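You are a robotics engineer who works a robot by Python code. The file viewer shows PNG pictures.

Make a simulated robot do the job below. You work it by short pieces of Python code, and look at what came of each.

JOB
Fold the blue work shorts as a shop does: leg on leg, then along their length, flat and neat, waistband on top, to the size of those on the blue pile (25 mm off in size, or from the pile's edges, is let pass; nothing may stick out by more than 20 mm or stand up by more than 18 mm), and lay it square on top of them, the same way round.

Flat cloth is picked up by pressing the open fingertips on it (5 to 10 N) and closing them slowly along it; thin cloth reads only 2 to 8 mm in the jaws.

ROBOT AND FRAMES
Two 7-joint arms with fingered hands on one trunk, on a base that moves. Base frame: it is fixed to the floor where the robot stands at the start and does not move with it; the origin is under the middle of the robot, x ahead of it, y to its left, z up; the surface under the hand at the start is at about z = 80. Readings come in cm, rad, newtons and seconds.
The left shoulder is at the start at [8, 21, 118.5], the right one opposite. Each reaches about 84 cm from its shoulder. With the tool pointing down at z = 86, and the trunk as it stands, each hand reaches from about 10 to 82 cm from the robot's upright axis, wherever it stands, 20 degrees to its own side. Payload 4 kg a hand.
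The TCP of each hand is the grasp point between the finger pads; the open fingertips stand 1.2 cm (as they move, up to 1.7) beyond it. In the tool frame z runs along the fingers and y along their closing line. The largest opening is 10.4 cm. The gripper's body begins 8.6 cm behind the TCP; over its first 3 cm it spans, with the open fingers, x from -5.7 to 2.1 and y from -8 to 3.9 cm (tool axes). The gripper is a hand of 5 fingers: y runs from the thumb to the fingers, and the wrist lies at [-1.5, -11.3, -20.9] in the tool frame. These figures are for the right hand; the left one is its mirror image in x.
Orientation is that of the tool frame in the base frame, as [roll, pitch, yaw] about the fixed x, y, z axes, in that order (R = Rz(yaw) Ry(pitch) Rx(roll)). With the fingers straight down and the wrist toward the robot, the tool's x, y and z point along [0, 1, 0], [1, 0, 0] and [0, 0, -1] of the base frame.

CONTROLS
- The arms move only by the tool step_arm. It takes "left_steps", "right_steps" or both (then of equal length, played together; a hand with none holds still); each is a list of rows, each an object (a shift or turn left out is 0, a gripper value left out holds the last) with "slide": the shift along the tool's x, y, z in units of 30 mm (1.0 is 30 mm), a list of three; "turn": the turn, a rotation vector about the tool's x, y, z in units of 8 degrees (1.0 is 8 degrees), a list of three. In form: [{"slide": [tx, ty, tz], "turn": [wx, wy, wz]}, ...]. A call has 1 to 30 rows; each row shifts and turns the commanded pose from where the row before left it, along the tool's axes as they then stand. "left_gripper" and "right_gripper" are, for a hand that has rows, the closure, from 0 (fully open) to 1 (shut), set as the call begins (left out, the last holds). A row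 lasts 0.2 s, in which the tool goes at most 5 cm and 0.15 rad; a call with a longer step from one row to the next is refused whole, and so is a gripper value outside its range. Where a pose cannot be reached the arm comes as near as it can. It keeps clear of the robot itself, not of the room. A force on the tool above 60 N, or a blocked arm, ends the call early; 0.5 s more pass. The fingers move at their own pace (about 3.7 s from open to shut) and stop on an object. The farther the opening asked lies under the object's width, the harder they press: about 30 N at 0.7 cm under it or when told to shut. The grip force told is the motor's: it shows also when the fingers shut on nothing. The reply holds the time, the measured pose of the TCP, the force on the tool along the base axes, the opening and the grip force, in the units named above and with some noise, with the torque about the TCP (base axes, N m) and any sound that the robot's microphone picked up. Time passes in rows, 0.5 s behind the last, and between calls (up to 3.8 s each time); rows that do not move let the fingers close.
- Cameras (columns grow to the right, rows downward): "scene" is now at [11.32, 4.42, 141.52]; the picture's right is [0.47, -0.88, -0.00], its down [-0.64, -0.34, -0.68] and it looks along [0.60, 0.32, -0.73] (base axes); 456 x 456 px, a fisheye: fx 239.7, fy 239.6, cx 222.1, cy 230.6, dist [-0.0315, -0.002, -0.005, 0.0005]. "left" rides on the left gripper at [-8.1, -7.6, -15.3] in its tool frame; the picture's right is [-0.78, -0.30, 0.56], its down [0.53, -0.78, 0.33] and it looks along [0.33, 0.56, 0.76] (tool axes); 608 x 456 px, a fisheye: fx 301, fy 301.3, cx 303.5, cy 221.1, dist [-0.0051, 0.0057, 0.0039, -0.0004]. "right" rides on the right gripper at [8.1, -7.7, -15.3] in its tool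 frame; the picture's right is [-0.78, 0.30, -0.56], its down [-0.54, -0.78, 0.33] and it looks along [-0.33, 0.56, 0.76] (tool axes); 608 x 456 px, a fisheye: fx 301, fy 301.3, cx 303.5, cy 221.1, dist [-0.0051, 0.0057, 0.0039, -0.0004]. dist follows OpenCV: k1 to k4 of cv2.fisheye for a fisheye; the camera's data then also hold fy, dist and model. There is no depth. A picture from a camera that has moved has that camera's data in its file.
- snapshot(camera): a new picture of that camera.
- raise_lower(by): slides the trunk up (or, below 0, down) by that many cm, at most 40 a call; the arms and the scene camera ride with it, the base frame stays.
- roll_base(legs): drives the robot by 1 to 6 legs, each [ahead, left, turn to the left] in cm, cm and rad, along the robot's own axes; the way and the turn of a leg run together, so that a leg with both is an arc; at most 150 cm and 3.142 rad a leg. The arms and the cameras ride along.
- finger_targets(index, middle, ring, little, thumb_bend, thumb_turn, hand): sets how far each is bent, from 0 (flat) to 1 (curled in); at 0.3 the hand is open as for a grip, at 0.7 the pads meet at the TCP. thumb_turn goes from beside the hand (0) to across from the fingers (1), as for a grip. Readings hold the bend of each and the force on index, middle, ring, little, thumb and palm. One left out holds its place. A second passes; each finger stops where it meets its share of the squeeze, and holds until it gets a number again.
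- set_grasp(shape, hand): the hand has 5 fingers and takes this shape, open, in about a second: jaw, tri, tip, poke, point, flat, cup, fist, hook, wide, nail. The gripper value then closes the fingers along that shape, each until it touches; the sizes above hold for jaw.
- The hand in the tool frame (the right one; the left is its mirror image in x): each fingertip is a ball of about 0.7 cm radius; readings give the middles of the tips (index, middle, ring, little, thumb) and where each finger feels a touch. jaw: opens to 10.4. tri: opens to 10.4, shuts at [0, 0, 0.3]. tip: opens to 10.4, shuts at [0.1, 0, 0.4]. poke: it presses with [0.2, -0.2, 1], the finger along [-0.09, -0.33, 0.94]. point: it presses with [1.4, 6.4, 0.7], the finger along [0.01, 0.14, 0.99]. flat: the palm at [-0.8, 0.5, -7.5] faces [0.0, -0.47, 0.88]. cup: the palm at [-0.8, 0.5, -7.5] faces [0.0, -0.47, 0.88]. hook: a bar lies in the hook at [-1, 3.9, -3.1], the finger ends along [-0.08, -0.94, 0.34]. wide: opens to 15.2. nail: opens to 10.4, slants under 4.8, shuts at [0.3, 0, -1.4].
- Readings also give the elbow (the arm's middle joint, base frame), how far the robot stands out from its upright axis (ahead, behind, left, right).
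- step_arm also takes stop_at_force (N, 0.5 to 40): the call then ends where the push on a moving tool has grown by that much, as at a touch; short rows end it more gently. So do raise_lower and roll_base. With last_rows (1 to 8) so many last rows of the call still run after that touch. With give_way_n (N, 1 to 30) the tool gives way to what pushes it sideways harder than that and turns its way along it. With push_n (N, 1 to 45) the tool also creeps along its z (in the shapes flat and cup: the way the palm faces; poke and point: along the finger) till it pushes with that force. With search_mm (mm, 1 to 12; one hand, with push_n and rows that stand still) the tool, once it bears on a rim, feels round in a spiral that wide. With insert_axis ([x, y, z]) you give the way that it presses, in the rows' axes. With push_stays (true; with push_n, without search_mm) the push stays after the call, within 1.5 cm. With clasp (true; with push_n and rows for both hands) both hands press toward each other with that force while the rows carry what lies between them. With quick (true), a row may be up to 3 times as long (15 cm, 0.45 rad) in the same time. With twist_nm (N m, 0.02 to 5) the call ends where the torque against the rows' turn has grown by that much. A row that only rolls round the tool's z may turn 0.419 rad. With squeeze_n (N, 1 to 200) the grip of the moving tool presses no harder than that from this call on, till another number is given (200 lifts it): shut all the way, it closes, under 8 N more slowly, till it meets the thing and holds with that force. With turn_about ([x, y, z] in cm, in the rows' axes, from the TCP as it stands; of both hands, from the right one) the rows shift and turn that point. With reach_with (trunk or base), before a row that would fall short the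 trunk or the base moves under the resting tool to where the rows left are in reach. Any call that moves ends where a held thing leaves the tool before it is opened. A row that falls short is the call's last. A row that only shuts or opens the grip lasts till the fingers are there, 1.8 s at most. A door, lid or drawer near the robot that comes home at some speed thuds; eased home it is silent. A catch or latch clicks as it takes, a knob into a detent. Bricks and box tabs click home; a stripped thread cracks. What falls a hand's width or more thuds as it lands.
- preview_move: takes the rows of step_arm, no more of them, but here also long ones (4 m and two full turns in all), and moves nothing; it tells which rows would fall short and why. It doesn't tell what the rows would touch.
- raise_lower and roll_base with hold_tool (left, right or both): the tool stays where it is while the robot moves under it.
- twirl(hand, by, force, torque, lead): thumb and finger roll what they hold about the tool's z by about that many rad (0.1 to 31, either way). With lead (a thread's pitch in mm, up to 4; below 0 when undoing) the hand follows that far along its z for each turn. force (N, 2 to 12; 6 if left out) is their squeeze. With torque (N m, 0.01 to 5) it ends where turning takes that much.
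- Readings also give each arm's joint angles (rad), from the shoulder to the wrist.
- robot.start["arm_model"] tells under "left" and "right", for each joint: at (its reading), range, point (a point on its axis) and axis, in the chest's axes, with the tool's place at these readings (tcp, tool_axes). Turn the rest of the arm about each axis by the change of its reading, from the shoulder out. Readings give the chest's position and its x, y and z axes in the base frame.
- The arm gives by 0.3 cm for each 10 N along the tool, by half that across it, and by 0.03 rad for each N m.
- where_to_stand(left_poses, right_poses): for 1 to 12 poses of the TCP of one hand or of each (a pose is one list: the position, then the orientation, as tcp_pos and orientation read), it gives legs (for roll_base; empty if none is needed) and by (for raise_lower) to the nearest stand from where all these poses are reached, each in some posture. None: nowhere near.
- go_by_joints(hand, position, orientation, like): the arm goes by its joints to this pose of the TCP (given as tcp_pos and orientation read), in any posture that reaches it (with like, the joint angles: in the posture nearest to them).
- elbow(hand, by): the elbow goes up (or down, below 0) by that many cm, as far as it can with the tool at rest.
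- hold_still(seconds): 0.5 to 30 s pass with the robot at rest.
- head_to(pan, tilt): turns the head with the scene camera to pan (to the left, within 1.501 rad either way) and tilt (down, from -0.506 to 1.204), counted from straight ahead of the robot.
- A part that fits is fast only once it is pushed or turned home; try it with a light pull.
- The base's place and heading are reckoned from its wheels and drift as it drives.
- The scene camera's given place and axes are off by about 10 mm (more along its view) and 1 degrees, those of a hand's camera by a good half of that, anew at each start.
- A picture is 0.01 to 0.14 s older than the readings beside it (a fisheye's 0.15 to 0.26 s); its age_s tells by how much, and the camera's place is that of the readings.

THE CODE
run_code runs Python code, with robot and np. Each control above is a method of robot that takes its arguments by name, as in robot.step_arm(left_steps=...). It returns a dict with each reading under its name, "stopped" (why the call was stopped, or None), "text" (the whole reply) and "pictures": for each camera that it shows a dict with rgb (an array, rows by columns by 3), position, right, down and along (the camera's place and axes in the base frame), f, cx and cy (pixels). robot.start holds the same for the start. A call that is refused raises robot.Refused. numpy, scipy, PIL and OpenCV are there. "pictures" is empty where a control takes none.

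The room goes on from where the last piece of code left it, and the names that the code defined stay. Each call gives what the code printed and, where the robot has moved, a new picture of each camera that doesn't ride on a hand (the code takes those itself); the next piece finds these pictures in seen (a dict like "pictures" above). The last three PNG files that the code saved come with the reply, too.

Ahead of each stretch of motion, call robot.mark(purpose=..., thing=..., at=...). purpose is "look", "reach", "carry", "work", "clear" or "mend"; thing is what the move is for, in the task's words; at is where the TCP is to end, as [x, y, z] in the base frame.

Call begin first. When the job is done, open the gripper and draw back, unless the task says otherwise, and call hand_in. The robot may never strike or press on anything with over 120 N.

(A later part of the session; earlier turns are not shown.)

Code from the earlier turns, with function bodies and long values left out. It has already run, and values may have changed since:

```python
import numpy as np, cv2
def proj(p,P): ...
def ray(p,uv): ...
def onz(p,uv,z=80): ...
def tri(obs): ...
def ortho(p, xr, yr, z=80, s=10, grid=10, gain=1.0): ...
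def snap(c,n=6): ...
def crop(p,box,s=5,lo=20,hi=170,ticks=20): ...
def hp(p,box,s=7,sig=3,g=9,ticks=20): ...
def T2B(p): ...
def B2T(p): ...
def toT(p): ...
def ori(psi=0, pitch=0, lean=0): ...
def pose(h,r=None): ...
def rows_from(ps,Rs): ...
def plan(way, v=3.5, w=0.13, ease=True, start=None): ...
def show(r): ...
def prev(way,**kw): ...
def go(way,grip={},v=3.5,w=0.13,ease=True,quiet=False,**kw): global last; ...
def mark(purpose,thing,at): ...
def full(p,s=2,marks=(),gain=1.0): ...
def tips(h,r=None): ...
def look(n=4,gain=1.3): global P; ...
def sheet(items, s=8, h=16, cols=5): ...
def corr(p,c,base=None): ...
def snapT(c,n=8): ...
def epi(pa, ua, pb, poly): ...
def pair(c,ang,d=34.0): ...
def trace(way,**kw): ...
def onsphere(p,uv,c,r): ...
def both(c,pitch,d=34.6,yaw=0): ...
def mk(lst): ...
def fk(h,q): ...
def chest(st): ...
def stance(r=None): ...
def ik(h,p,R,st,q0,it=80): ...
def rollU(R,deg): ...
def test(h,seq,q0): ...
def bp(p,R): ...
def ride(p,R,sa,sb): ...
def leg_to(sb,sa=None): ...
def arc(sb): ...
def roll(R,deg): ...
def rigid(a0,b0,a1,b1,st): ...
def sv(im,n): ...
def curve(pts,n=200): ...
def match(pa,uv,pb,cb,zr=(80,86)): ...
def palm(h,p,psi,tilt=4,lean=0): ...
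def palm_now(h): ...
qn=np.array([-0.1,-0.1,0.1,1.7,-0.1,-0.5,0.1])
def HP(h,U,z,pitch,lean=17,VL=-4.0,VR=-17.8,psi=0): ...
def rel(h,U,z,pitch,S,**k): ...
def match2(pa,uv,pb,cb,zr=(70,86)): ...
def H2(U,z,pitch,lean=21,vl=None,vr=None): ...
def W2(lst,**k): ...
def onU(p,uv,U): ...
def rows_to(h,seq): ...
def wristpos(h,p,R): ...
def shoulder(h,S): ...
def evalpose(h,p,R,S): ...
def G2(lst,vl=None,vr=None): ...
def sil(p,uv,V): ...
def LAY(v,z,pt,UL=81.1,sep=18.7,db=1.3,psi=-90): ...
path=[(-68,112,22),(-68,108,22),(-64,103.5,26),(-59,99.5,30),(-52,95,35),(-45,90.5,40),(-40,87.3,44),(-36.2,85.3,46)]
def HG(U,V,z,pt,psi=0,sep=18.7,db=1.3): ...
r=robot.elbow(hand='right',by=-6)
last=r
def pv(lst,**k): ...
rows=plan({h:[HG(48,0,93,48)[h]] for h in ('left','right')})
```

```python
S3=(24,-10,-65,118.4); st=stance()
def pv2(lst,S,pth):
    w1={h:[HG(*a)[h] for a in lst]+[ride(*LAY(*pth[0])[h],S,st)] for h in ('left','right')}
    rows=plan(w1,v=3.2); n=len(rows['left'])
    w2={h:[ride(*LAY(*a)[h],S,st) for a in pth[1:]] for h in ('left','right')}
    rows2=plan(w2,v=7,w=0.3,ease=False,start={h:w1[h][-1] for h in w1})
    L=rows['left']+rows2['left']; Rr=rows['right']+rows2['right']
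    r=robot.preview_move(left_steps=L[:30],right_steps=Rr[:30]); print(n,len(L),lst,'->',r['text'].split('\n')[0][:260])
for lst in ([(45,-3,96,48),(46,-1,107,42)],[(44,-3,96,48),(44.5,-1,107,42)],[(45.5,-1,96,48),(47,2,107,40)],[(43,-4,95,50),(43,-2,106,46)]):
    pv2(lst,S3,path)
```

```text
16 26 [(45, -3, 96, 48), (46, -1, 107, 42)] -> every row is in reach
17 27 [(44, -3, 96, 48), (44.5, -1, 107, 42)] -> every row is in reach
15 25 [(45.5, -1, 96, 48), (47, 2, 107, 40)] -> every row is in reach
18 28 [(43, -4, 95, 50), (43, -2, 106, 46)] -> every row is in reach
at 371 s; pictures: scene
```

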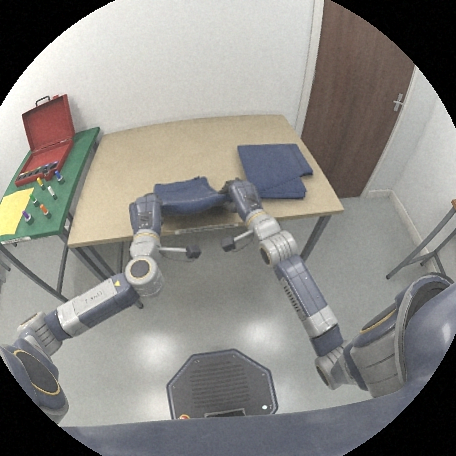

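```python
mark('carry','folded blue work shorts',(81.1,-36.2,85.3))
lst=[(45,-3,96,48),(46,-1,107,42),(51,2,112,35,-5)]
way={h:[HG(*a)[h] for a in lst] for h in ('left','right')}
prev(way,v=2.0)
r=go(way,v=2.0)
print(np.round(last['left_joint angles'],2),np.round(last['right_joint angles'],2))
look(2,1.5)
```

```text
14 rows: every row is in reach
left fingertips at the last pose, as now bent (base frame): [[47.3, 20.4, 111.8], [46.7, 22.0, 111.8], [45.8, 23.6, 112.0], [44.7, 24.9, 113.2], [45.5, 20.6, 110.9]]
right fingertips at the last pose, as now bent (base frame): [[52.1, 3.9, 110.7], [52.7, 2.6, 110.3], [53.0, 0.7, 109.9], [56.5, -0.1, 112.6], [51.0, 2.9, 109.5]]
left T [ 45.35  -1.77 102.65] y [0.71 0.   0.7 ] z [ 0.7  -0.   -0.71] F [-0.1 -1.1 -1.1] w 0.0 gf 29.9 ff [0.0, 0.0, 0.0, 0.0, 0.1, 0.1] elb [ 14.  27. 100.]
right T [ 45.8  -20.55 101.32] y [0.71 0.01 0.7 ] z [ 0.66  0.34 -0.67] F [-2.7 -0.1  3.9] w 0.0 gf 30.0 ff [0.0, 0.1, 0.1, 0.0, 0.0, 0.0] elb [  0. -26.  89.]
t 373.5 stopped stopped in row 9 (right hand): the force on the tool passed its limit at 77 N (the readings are from after the stop); the commanded pose is now the measured one chest [ -7.9 -12.5 118.4]
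["left joints allow a turn about the tool's z of: [1.047, -3.665]", "right joints allow a turn about the tool's z of: [1.047, -4.887]", 'stops so far: 1, the hardest at 77 N', 'stopped in row 9 (right hand): the force on the tool passed its limit at 77 N (the readings are from after the stop); the commanded pose is now the measured one']
[ 0.82  0.89 -1.62  2.13 -0.37 -1.29  1.21] [-1.3   0.27  1.25  2.08  0.28 -0.78 -0.24]
at 375 s; hardest force stop 77 N; pictures: scene, a.png, b.png, c.png
```

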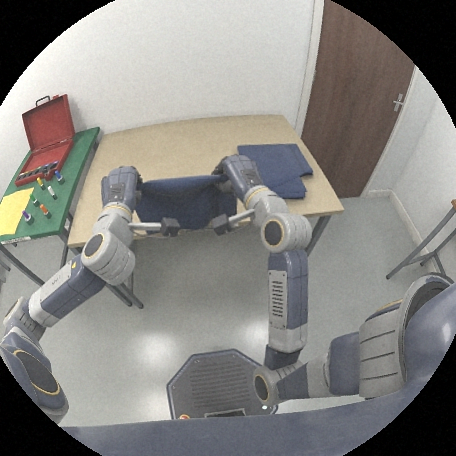

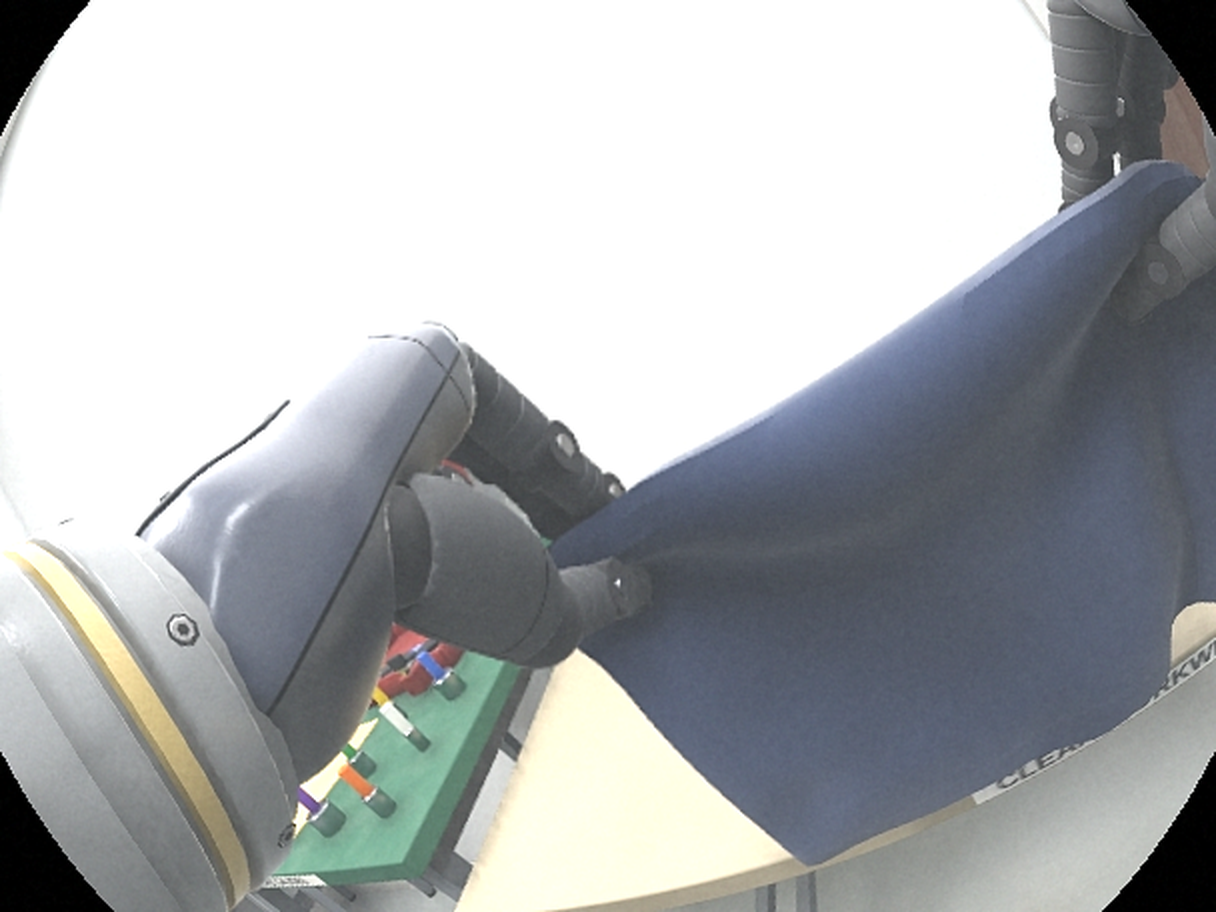

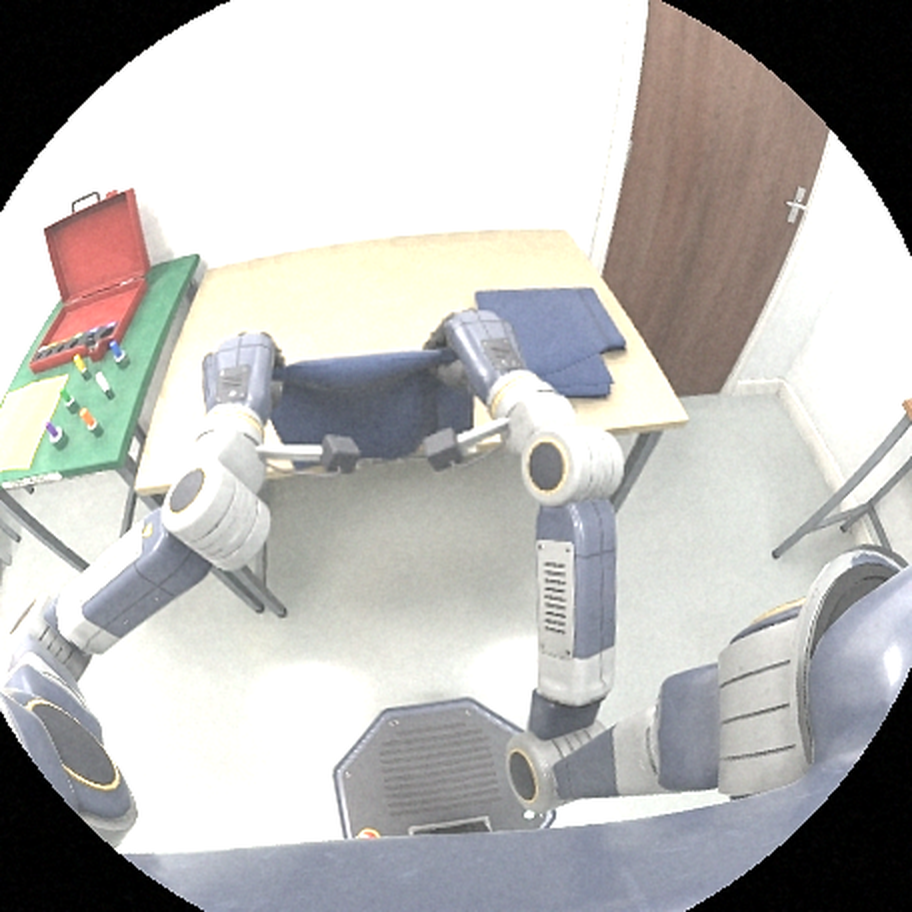

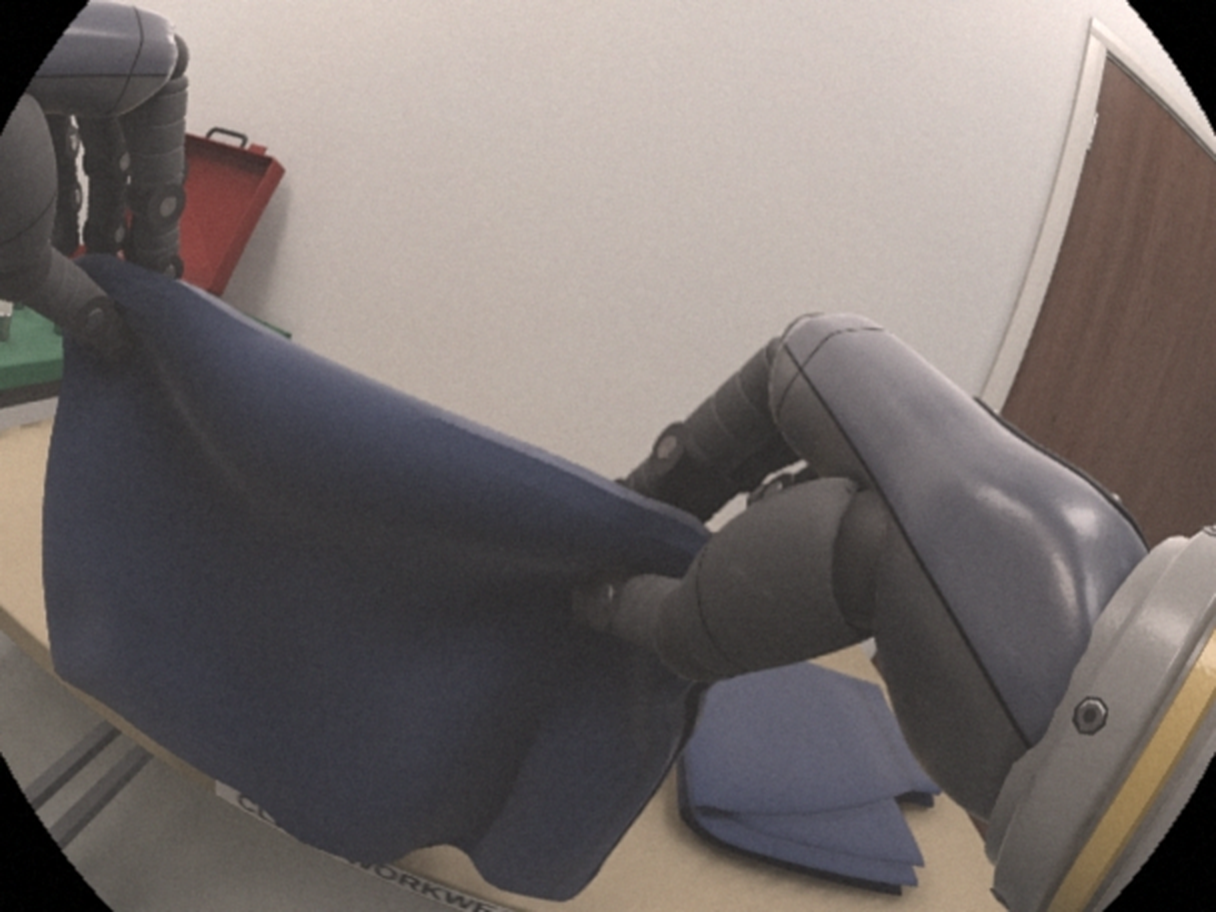

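```python
print(last['text'][-900:])
lst=[(51,-1.7,108,38),(57,-1,112,30)]
way={h:[HG(*a,sep=18.6)[h] for a in lst] for h in ('left','right')}
prev(way,v=1.5)
r=go(way,v=1.5,stop_at_force=25)
print(np.round(last['left_joint angles'],2),np.round(last['right_joint angles'],2))
look(2,1.5)
```

```text
1.0]
right_finger forces: [0.0, 0.1, 0.1, 0.0, 0.0, 0.0]
right_fingertips: [[0.57, 0.43, 0.56], [-1.11, 0.28, 0.49], [-2.66, -0.29, -0.07], [-4.32, 3.99, -1.1], [-0.05, -1.4, 0.38]]
right_joint angles: [-1.297, 0.267, 1.253, 2.075, 0.276, -0.775, -0.236]
right_elbow: [9.8, -24.1, 89.3]
left joints allow a turn about the tool's z of: [1.047, -3.665]
right joints allow a turn about the tool's z of: [1.047, -4.887]
trunk travel left (down, up): [-55.9, 28.1]
robot x, y, heading: [-2.93, -14.28, 0.382]
stands out: [58.0, 27.0, 47.0, 29.0]
chest position: [-2.62, -14.54, 118.4]
chest axes: [[0.9269, 0.3754, -0.0021], [-0.3754, 0.9269, -0.0007], [0.0017, 0.0014, 1.0]]
head pan, tilt: [-0.152, 0.949]
stops so far: 1, the hardest at 77 N
stopped in row 9 (right hand): the force on the tool passed its limit at 77 N (the readings are from after the stop); the commanded pose is now the measured one
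12 rows: every row is in reach
left fingertips at the last pose, as now bent (base frame): [[54.0, 19.8, 111.8], [53.3, 21.4, 111.7], [52.3, 22.9, 111.9], [51.2, 24.1, 113.1], [52.2, 19.8, 110.9]]
right fingertips at the last pose, as now bent (base frame): [[60.4, 4.0, 110.7], [61.2, 2.6, 110.1], [61.3, 0.8, 109.7], [65.3, 0.4, 112.3], [59.3, 2.9, 109.6]]
left T [ 57.08  -1.06 111.88] y [ 0.87 -0.    0.5 ] z [ 0.5   0.01 -0.87] F [-0.6 -1.2 -2.6] w 0.0 gf 30.0 ff [0.0, 0.1, 0.1, 0.0, 0.1, 0.1] elb [ 24.  24. 110.]
right T [ 57.11 -19.61 110.68] y [0.86 0.   0.51] z [ 0.47  0.34 -0.81] F [-0.2  0.9 -0.4] w 0.0 gf 30.3 ff [0.0, 0.0, 0.0, 0.0, 0.1, 0.1] elb [ 18. -15. 103.]
t 381.9 stopped None chest [ -7.7 -12.5 118.4]
["left joints allow a turn about the tool's z of: [3.142, -1.222]", "right joints allow a turn about the tool's z of: [2.967, -2.967]", 'stops so far: 1, the hardest at 77 N']
[ 0.5   1.33 -1.1   1.64  0.38 -1.32  0.9 ] [-0.74  1.07  0.88  1.65 -0.19 -1.25 -0.35]
at 383 s; pictures: scene, a.png, b.png, c.png
```

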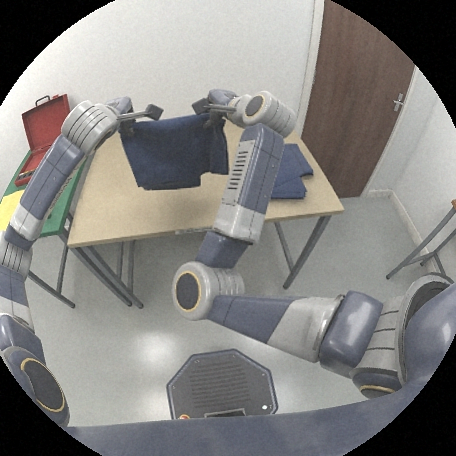

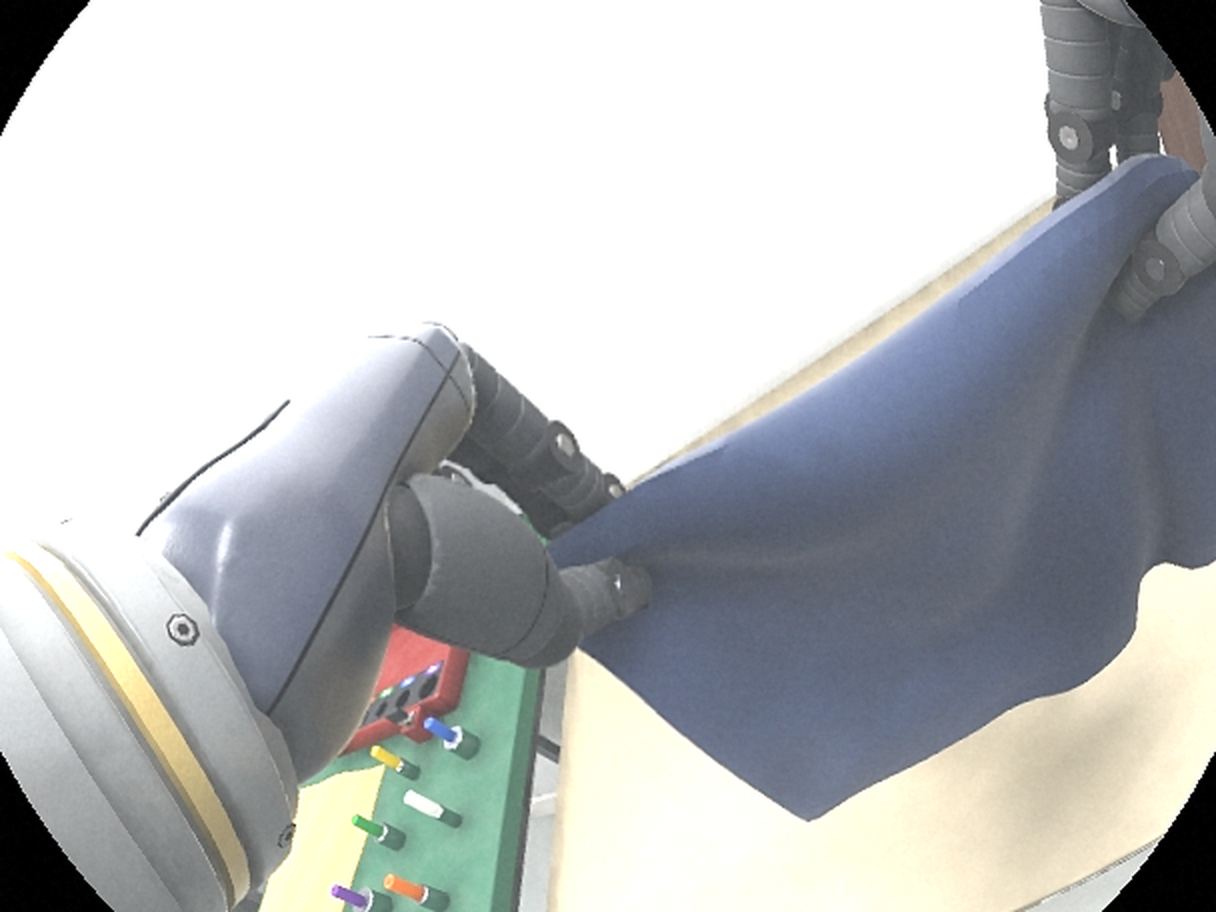

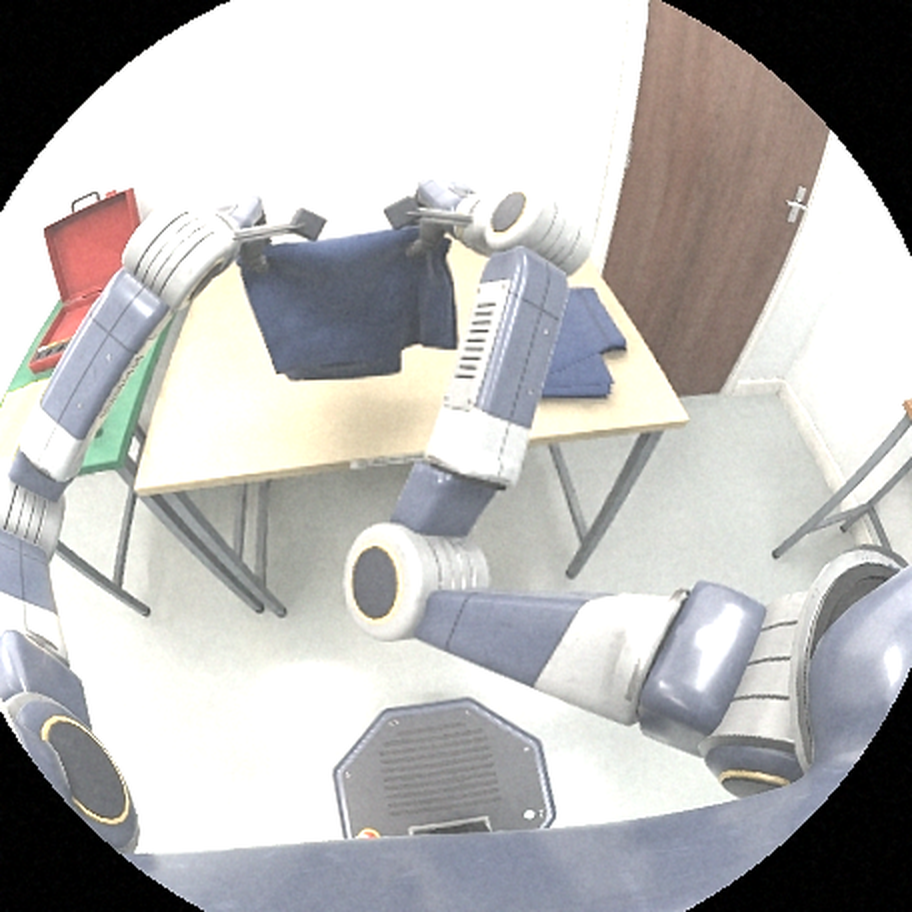

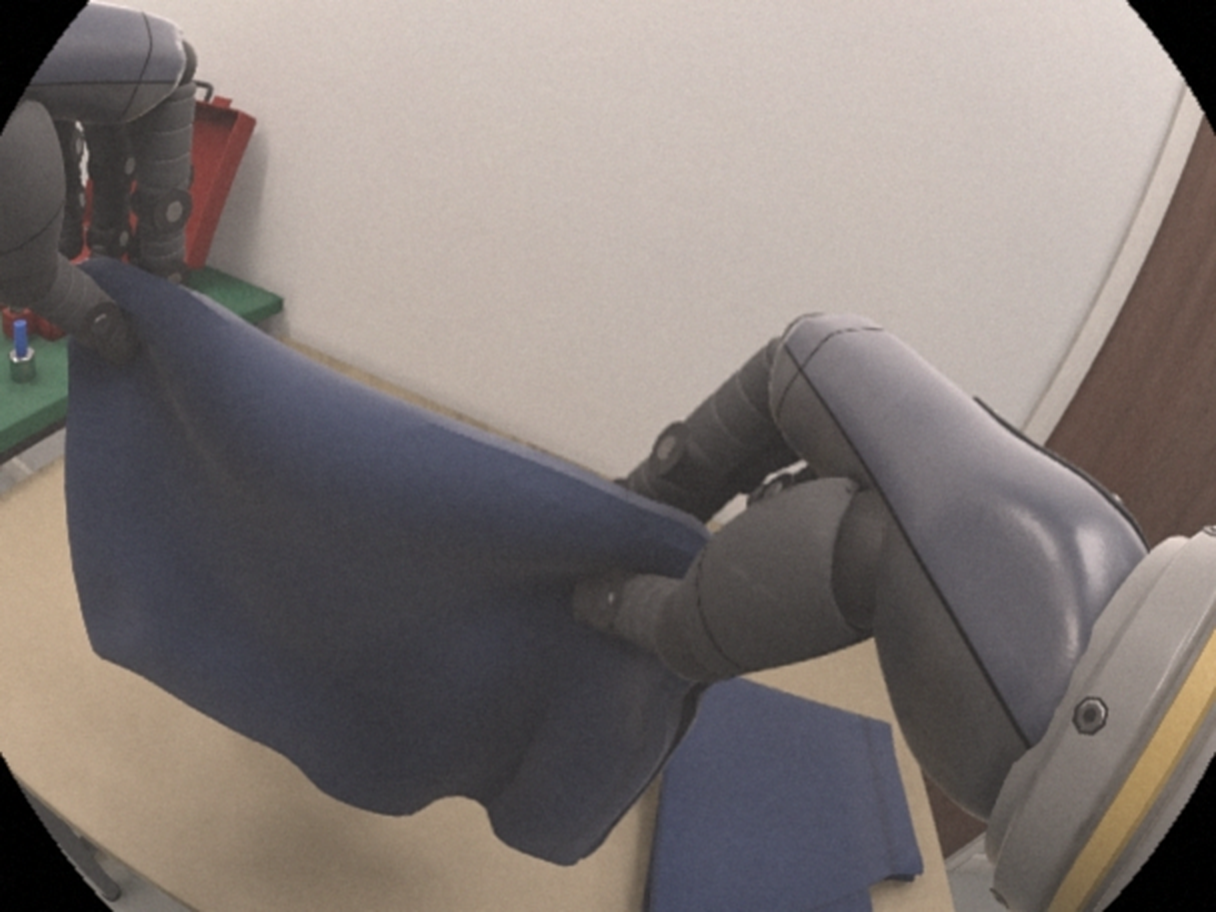

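```python
st=stance()
path=[(-67,112,26),(-67,108,26),(-63.5,103.5,28),(-58.5,99.5,31),(-52,95,35),(-45,90.5,40),(-40,87.3,44),(-36.2,85.3,46)]
for S in [(24,-10,-65,118.4),(24,-11,-56,118.4),(25,-11,-48,118.4),(25,-12,-40,118.4)]:
    w1={h:[ride(*LAY(*path[0],sep=18.6)[h],S,st)] for h in ('left','right')}
    rows=plan(w1,v=3.0)
    w2={h:[ride(*LAY(*a,sep=18.6)[h],S,st) for a in path[1:]] for h in ('left','right')}
    rows2=plan(w2,v=3,ease=False,start={h:w1[h][-1] for h in w1})
    L=rows['left']+rows2['left']; Rr=rows['right']+rows2['right']
    r=robot.preview_move(left_steps=L[:30],right_steps=Rr[:30]); print(S,len(rows['left']),len(L),np.round(w1['left'][0][0]),'->',r['text'].split('\n')[0][:260])
    for h in ('left','right'):
        test(h,[(*LAY(*a)[h],S) for a in (path[0],path[4],path[-1])],last[h+'_joint angles'])
```

```text
(24, -10, -65, 118.4) 8 23 [ 68.  15. 112.] -> every row is in reach
left [ 81. -67. 112.] (24, -10, -65, 118.4) err 0.0 0.00 q [ 0.6  1.4 -0.8  0.8  1.3 -1.  -0.5] elb [ 72. -23. 113.] wr(rob) [59. 37.  7.] cam(rob) [60. 26.  4.]
left [ 81. -52.  95.] (24, -10, -65, 118.4) err 0.0 0.00 q [ 1.   0.7 -0.7  1.3  1.3 -1.  -0.9] elb [ 64. -10.  95.] wr(rob) [ 44.  44. -13.] cam(rob) [ 45.  33. -15.]
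left [ 81. -36.  85.] (24, -10, -65, 118.4) err 0.0 0.00 q [ 1.1  0.3 -0.2  1.3  1.5 -1.4 -1.5] elb [53. -8. 89.] wr(rob) [ 28.  52. -27.] cam(rob) [ 30.  40. -28.]
right [ 62. -67. 111.] (24, -10, -65, 118.4) err 0.0 0.00 q [-1.   1.3  0.7  1.  -1.3 -1.   0.9] elb [ 36. -29. 108.] wr(rob) [48. 11.  5.] cam(rob) [56. 19.  4.]
right [ 62. -53.  94.] (24, -10, -65, 118.4) err 0.0 0.00 q [-1.1  0.7  0.3  1.1 -1.3 -1.1  1.5] elb [ 26. -25.  94.] wr(rob) [ 33.  18. -15.] cam(rob) [ 41.  26. -15.]
right [ 62. -37.  85.] (24, -10, -65, 118.4) err 0.0 0.00 q [-1.3  0.7 -0.1  0.7 -1.4 -1.5  2. ] elb [ 25. -23.  94.] wr(rob) [ 18.  25. -28.] cam(rob) [ 26.  33. -27.]
(24, -11, -56, 118.4) 6 21 [ 71.   4. 112.] -> every row is in reach
left [ 81. -67. 112.] (24, -11, -56, 118.4) err 0.0 0.00 q [ 0.3  1.5 -0.7  0.6  1.4 -1.  -0.6] elb [ 70. -23. 114.] wr(rob) [63. 28.  7.] cam(rob) [63. 17.  4.]
left [ 81. -52.  95.] (24, -11, -56, 118.4) err 0.0 0.00 q [ 0.8  0.8 -0.7  1.2  1.4 -0.9 -0.9] elb [65. -8. 96.] wr(rob) [ 49.  38. -13.] cam(rob) [ 49.  26. -15.]
left [ 81. -36.  85.] (24, -11, -56, 118.4) err 0.0 0.00 q [ 1.   0.3 -0.4  1.3  1.6 -1.3 -1.5] elb [54. -5. 90.] wr(rob) [ 35.  47. -27.] cam(rob) [ 35.  36. -28.]
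right [ 62. -67. 111.] (24, -11, -56, 118.4) err 0.0 0.00 q [-0.9  1.2  0.7  1.2 -1.3 -1.   0.8] elb [ 38. -29. 106.] wr(rob) [48.  4.  5.] cam(rob) [57. 10.  4.]
right [ 62. -53.  94.] (24, -11, -56, 118.4) err 0.0 0.00 q [-1.1  0.6  0.4  1.3 -1.4 -1.2  1.4] elb [ 26. -26.  93.] wr(rob) [ 34.  13. -15.] cam(rob) [ 44.  19. -15.]
right [ 62. -37.  85.] (24, -11, -56, 118.4) err 0.0 0.00 q [-1.3  0.6  0.   0.8 -1.5 -1.6  2. ] elb [ 25. -25.  92.] wr(rob) [ 21.  22. -28.] cam(rob) [ 30.  29. -27.]
(25, -11, -48, 118.4) 7 22 [ 71.  -8. 112.] -> every row is in reach
left [ 81. -67. 112.] (25, -11, -48, 118.4) err 0.0 0.00 q [ 0.1  1.6 -0.7  0.3  1.4 -0.9 -0.7] elb [ 68. -23. 117.] wr(rob) [66. 18.  7.] cam(rob) [64.  7.  4.]
left [ 81. -52.  95.] (25, -11, -48, 118.4) err 0.0 0.00 q [ 0.5  0.8 -0.7  1.2  1.4 -0.9 -0.9] elb [66. -7. 97.] wr(rob) [ 53.  30. -13.] cam(rob) [ 51.  18. -15.]
left [ 81. -36.  85.] (25, -11, -48, 118.4) err 0.0 0.00 q [ 0.9  0.4 -0.4  1.2  1.6 -1.2 -1.5] elb [55. -2. 90.] wr(rob) [ 40.  41. -27.] cam(rob) [ 39.  30. -28.]
right [ 62. -67. 111.] (25, -11, -48, 118.4) err 0.0 0.00 q [-0.9  1.2  0.8  1.4 -1.3 -1.   0.6] elb [ 41. -27. 105.] wr(rob) [47. -4.  5.] cam(rob) [58.  2.  4.]
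right [ 62. -53.  94.] (25, -11, -48, 118.4) err 0.0 0.00 q [-1.1  0.5  0.5  1.4 -1.4 -1.2  1.4] elb [ 27. -26.  91.] wr(rob) [ 35.   7. -15.] cam(rob) [ 46.  12. -15.]
right [ 62. -37.  85.] (25, -11, -48, 118.4) err 0.0 0.00 q [-1.3  0.5  0.1  1.  -1.5 -1.6  1.9] elb [ 25. -26.  91.] wr(rob) [ 23.  18. -28.] cam(rob) [ 33.  24. -27.]
(25, -12, -40, 118.4) 9 24 [ 71. -19. 112.] -> left hand would fall short: row 9 (row 9: joint 4 at its end (1 is at the shoulder); short by 0.7 cm and 0.017 rad; another posture of the arm reaches the last pose; with reach_with the robot looks for a place from which the rows are in reach)
left [ 81. -67. 112.] (25, -12, -40, 118.4) err 6.3 0.15 q [-0.2  1.7 -0.6  0.1  1.4 -0.9 -1. ] elb [ 64. -24. 122.] wr(rob) [65.  8. 11.] cam(rob) [63. -1.  4.]
left [ 81. -52.  95.] (25, -12, -40, 118.4) err 0.0 0.00 q [ 0.3  0.9 -0.6  1.   1.4 -0.9 -1. ] elb [65. -8. 98.] wr(rob) [ 56.  23. -13.] cam(rob) [ 53.  12. -15.]
left [ 81. -36.  85.] (25, -12, -40, 118.4) err 0.0 0.00 q [ 0.6  0.4 -0.4  1.1  1.6 -1.2 -1.5] elb [55. -1. 90.] wr(rob) [ 45.  36. -27.] cam(rob) [ 42.  25. -28.]
right [ 62. -67. 111.] (25, -12, -40, 118.4) err 0.0 0.00 q [-0.9  1.1  0.9  1.6 -1.3 -1.1  0.5] elb [ 43. -27. 105.] wr(rob) [46. -9.  5.] cam(rob) [57. -6.  4.]
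right [ 62. -53.  94.] (25, -12, -40, 118.4) err 0.0 0.00 q [-1.2  0.4  0.6  1.6 -1.4 -1.3  1.4] elb [ 27. -27.  91.] wr(rob) [ 35.   3. -15.] cam(rob) [ 46.   7. -15.]
right [ 62. -37.  85.] (25, -12, -40, 118.4) err 0.0 0.00 q [-1.3  0.4  0.2  1.1 -1.6 -1.7  1.9] elb [ 26. -27.  90.] wr(rob) [ 25.  16. -28.] cam(rob) [ 36.  20. -27.]
at 383 s; pictures: scene
```

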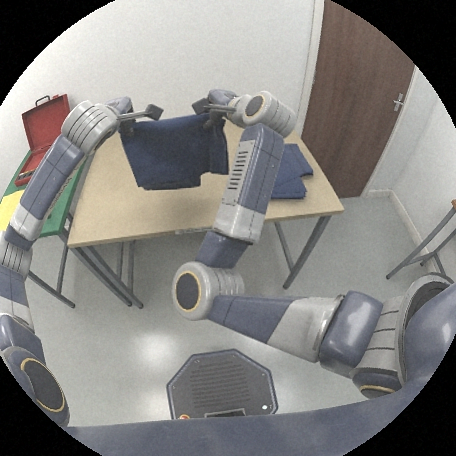

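```python
SA=(24.5,-12,-52,118.4); st=stance()
way={h:[ride(*LAY(-67.5,112,26,sep=18.6)[h],SA,st)] for h in ('left','right')}
prev(way,v=2.0,w=0.08)
r=go(way,v=2.0,w=0.08)
print(np.round(last['left_joint angles'],2),np.round(last['right_joint angles'],2))
if not r['stopped']:
    print(arc(SA))
    r=robot.roll_base(legs=[arc(SA)]); last=r; show(r); print(stance())
look(2,1.4)
```

```text
10 rows: every row is in reach
left fingertips at the last pose, as now bent (base frame): [[66.7, 23.7, 111.8], [67.1, 25.3, 111.8], [67.3, 27.1, 111.9], [67.3, 28.7, 113.2], [65.3, 24.8, 111.1]]
right fingertips at the last pose, as now bent (base frame): [[61.9, 7.3, 110.6], [61.8, 5.7, 110.0], [60.7, 4.2, 109.7], [63.8, 1.4, 112.0], [60.3, 7.2, 109.7]]
left T [ 70.83  -2.17 111.93] y [ 0.71 -0.55  0.44] z [ 0.34 -0.27 -0.9 ] F [-1.2 -0.7 -1.3] w 0.0 gf 29.5 ff [0.0, 0.1, 0.1, 0.0, 0.1, 0.0] elb [ 29.  17. 116.]
right T [ 59.48 -16.83 110.67] y [ 0.71 -0.55  0.44] z [ 0.53  0.01 -0.85] F [1.7 0.3 2.1] w 0.0 gf 29.7 ff [0.0, 0.2, 0.1, 0.1, 0.0, 0.0] elb [ 15. -11. 106.]
t 385.7 stopped None chest [ -7.7 -12.5 118.4]
["left joints allow a turn about the tool's z of: [0.175, -1.745]", "right joints allow a turn about the tool's z of: [1.396, -3.142]", 'stops so far: 1, the hardest at 77 N']
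[ 0.24  1.52 -0.82  0.54  1.45 -0.92 -0.61] [-0.94  1.18  0.77  1.32 -1.26 -1.06  0.69]
[29.70958302119032, 15.04760714894042, -0.9055987755982988]
left T [ 80.73 -67.88 112.02] y [ 0.   -0.9   0.44] z [-0.01 -0.44 -0.9 ] F [-1.1  0.  -2.1] w 0.0 gf 30.4 ff [0.0, 0.0, 0.0, 0.0, 0.0, 0.1] elb [ 70. -23. 116.]
right T [ 62.21 -67.96 110.67] y [-0.   -0.9   0.44] z [ 0.34 -0.41 -0.85] F [ 0.4 -0.5  0.3] w 0.0 gf 30.2 ff [0.0, 0.0, 0.0, 0.0, 0.0, 0.1] elb [ 40. -29. 106.]
t 389.5 stopped None chest [ 24.4 -12.3 118.4]
['stops so far: 1, the hardest at 77 N']
(np.float64(24.406131231345167), np.float64(-12.30899095451605), np.float64(-52.137580023881306), np.float64(118.45))
at 391 s; pictures: scene, a.png, b.png, c.png
```

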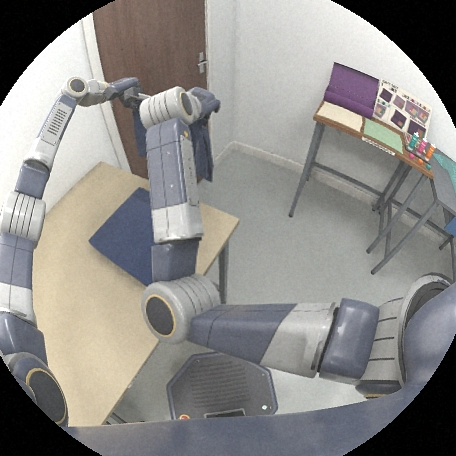

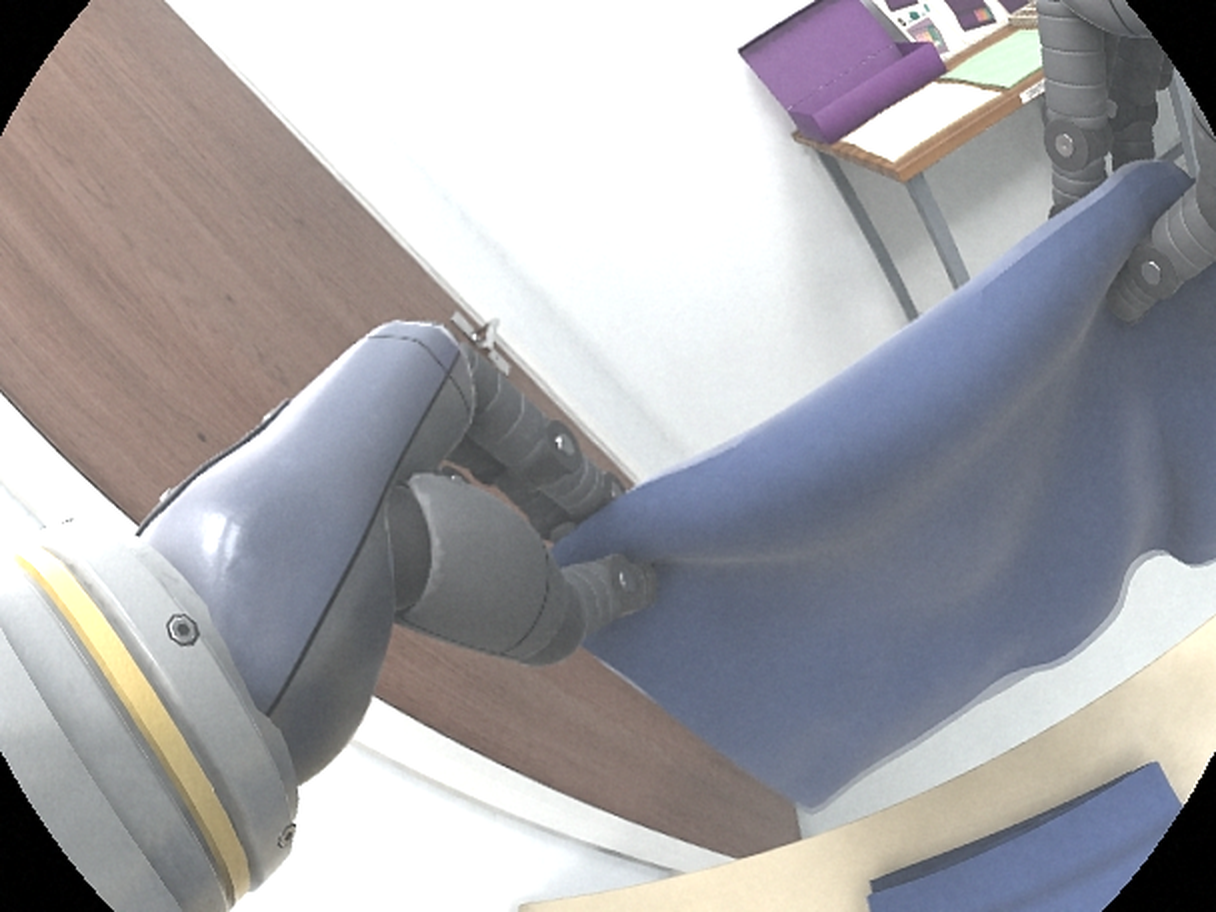

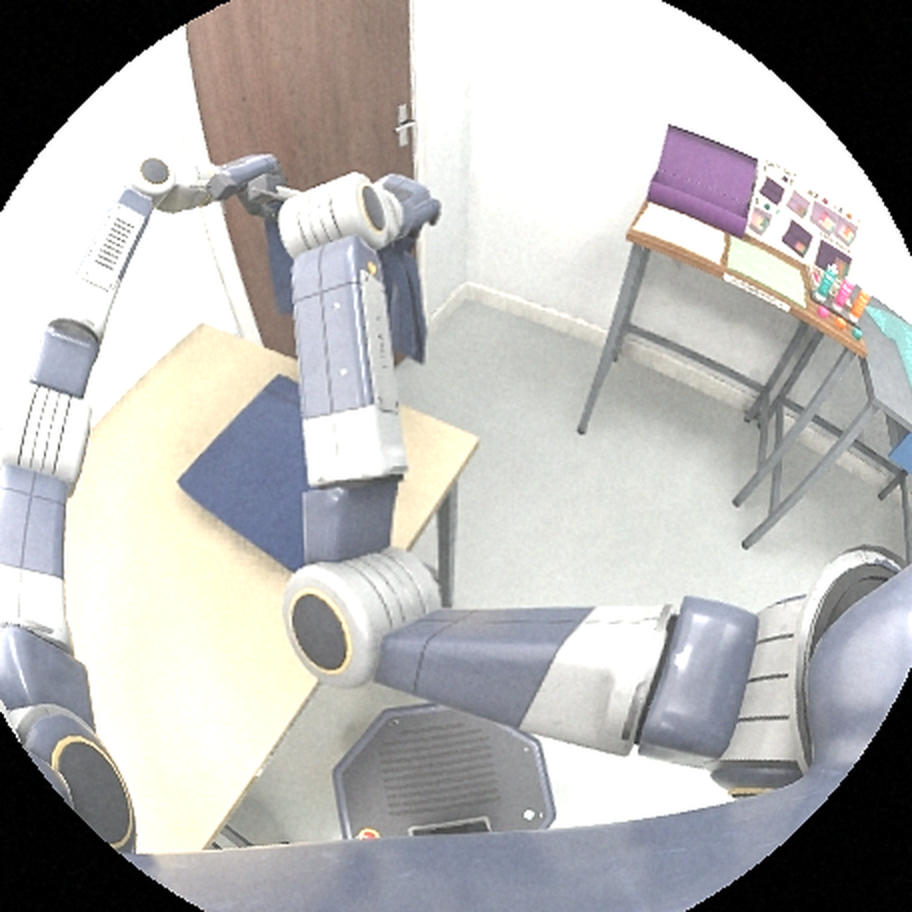

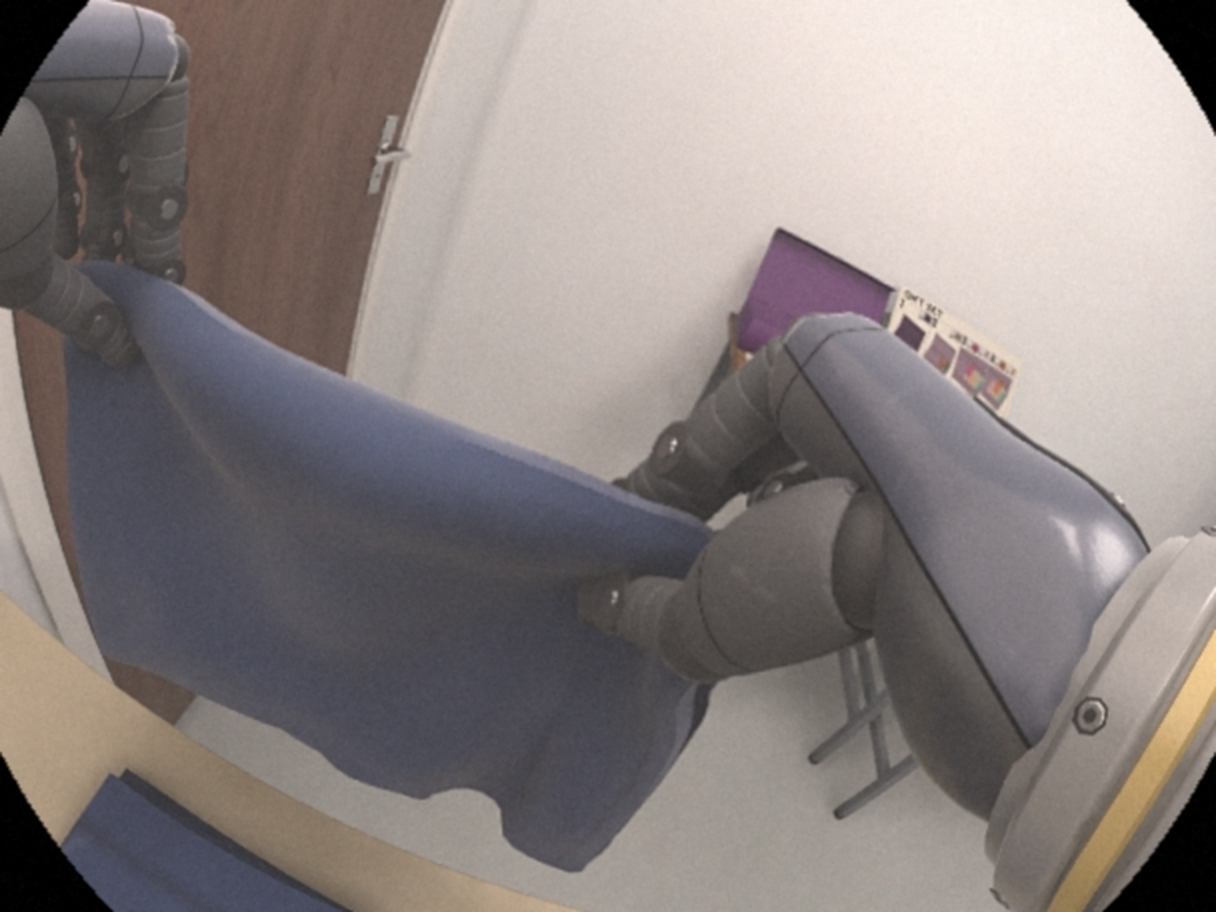

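```python
r=robot.elbow(hand='right',by=-9); last=r; show(r)
print(np.round(last['right_joint angles'],2))
Pl=snapT('left',6); Ps=snapT('scene',10); Pr=snapT('right',6)
sv(full(Ps,2,gain=1.3,marks=[np.array(x) for x in [(84.06,-34.05,83.5),(84.5,-61.4,82.65),(65.2,-60.5,82.9),(55.3,-53.45,82.4),(47.2,-66.7,80.2)]]),'a.png')
sv(crop(Pl,(400,350,608,456),s=5,lo=30,hi=200),'b.png')
sv(crop(Pr,(0,360,200,456),s=5,lo=20,hi=150),'c.png')
for X in [(84.06,-34.05,83.5),(84.5,-61.4,82.65),(65.2,-60.5,82.9)]: print(X,np.round(proj(Pl,np.array(X)),1),np.round(proj(Pr,np.array(X)),1),np.round(proj(Ps,np.array(X)),1))
```

```text
left T [ 80.73 -67.93 111.98] y [ 0.   -0.9   0.44] z [-0.01 -0.44 -0.9 ] F [-1.7  0.5 -2.4] w 0.0 gf 30.1 ff [0.0, 0.0, 0.0, 0.0, 0.0, 0.1] elb [ 70. -23. 116.]
right T [ 62.19 -68.   110.58] y [-0.   -0.9   0.44] z [ 0.33 -0.41 -0.85] F [2.8 0.2 1.4] w 0.0 gf 30.0 ff [0.0, 0.0, 0.1, 0.0, 0.1, 0.0] elb [ 36. -38. 101.]
t 392.6 stopped None chest [ 24.4 -12.4 118.4]
['right hand out of reach, approached as far as the arm can: row 1', 'stops so far: 1, the hardest at 77 N']
[-0.6   1.02  0.17  1.32 -0.88 -1.36  0.87]
(84.06, -34.05, 83.5) [469.5 653.8] [-55.4 561.8] [ 86.9 241.1]
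(84.5, -61.4, 82.65) [429. 446.] [ 53.9 380.8] [138.7 185.8]
(65.2, -60.5, 82.9) [575.1 381.2] [185.  460.2] [180.3 205.3]
at 393 s; pictures: scene, a.png, b.png, c.png
```

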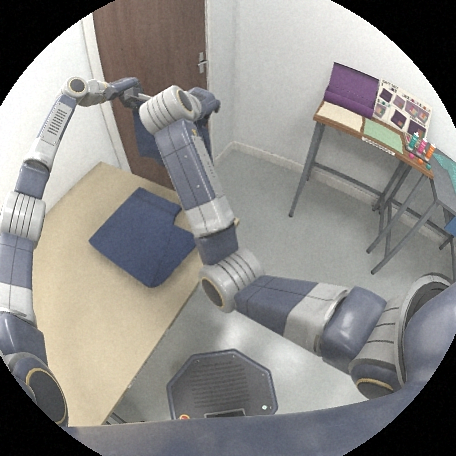

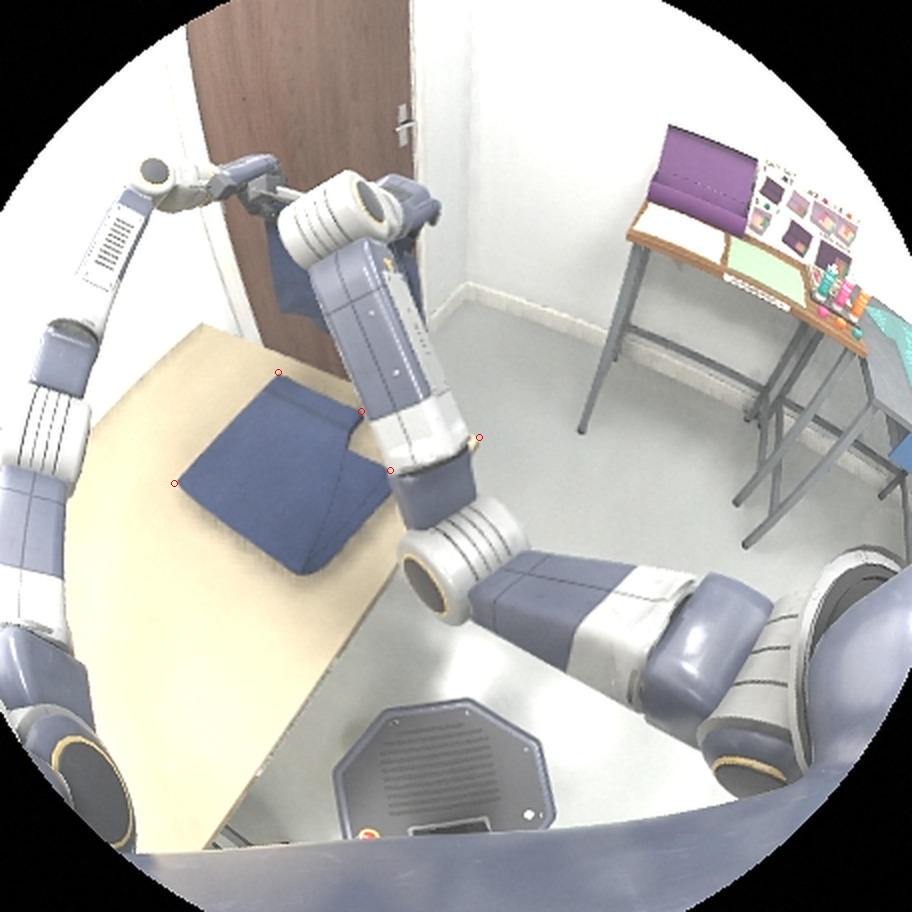

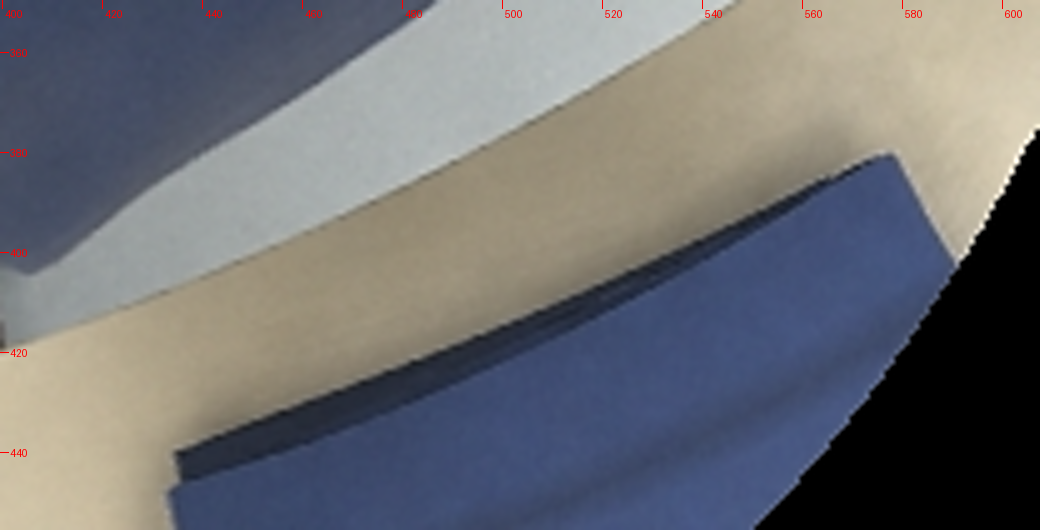

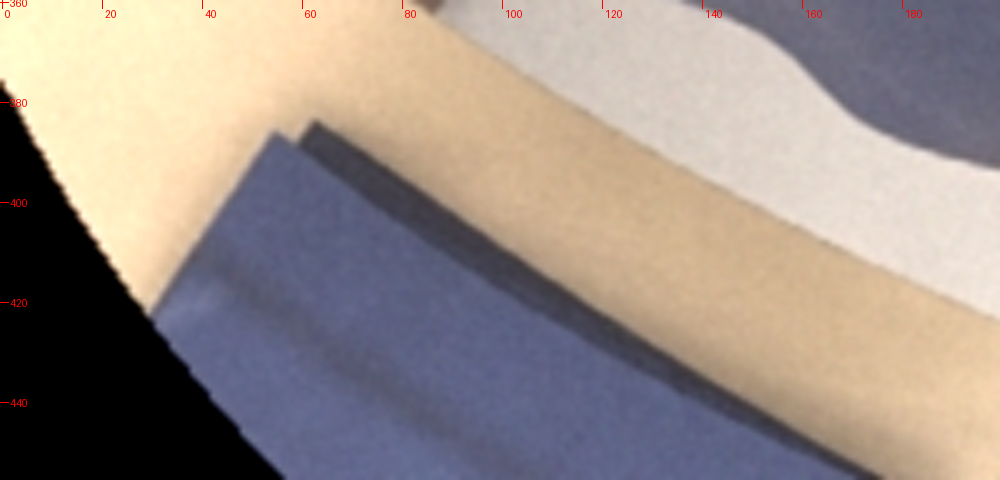

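```python
print('PFR',tri([(Pl,(433,448)),(Pr,(54.5,385.5)),(Ps,(139.5,187.5))]))
print('PFL',onz(Ps,(89,241),83.5),'PW',onz(Pl,(578,380),82.9), 'near fold corner',onz(Ps,(150.5,286.5),83.3))
sv(ortho(Ps,(44,92),(-70,-24),z=83,s=20,grid=5,gain=1.5),'a.png')
sv(crop(Ps,(120,80,230,200),s=8,lo=20,hi=170),'b.png')
sv(full(Pl,2,gain=1.4),'c.png')
```

```text
PFR (array([ 84.16048081, -61.06304609,  82.19350585]), [array([ 0.1, -0.3]), array([ 0.9, -0.1]), array([-0.5,  0.1])])
PFL [ 83.37286896 -34.48431575  83.5       ] PW [ 64.82510482 -60.42520169  82.9       ] near fold corner [ 56.66719901 -33.53159418  83.3       ]
at 393 s; pictures: a.png, b.png, c.png
```

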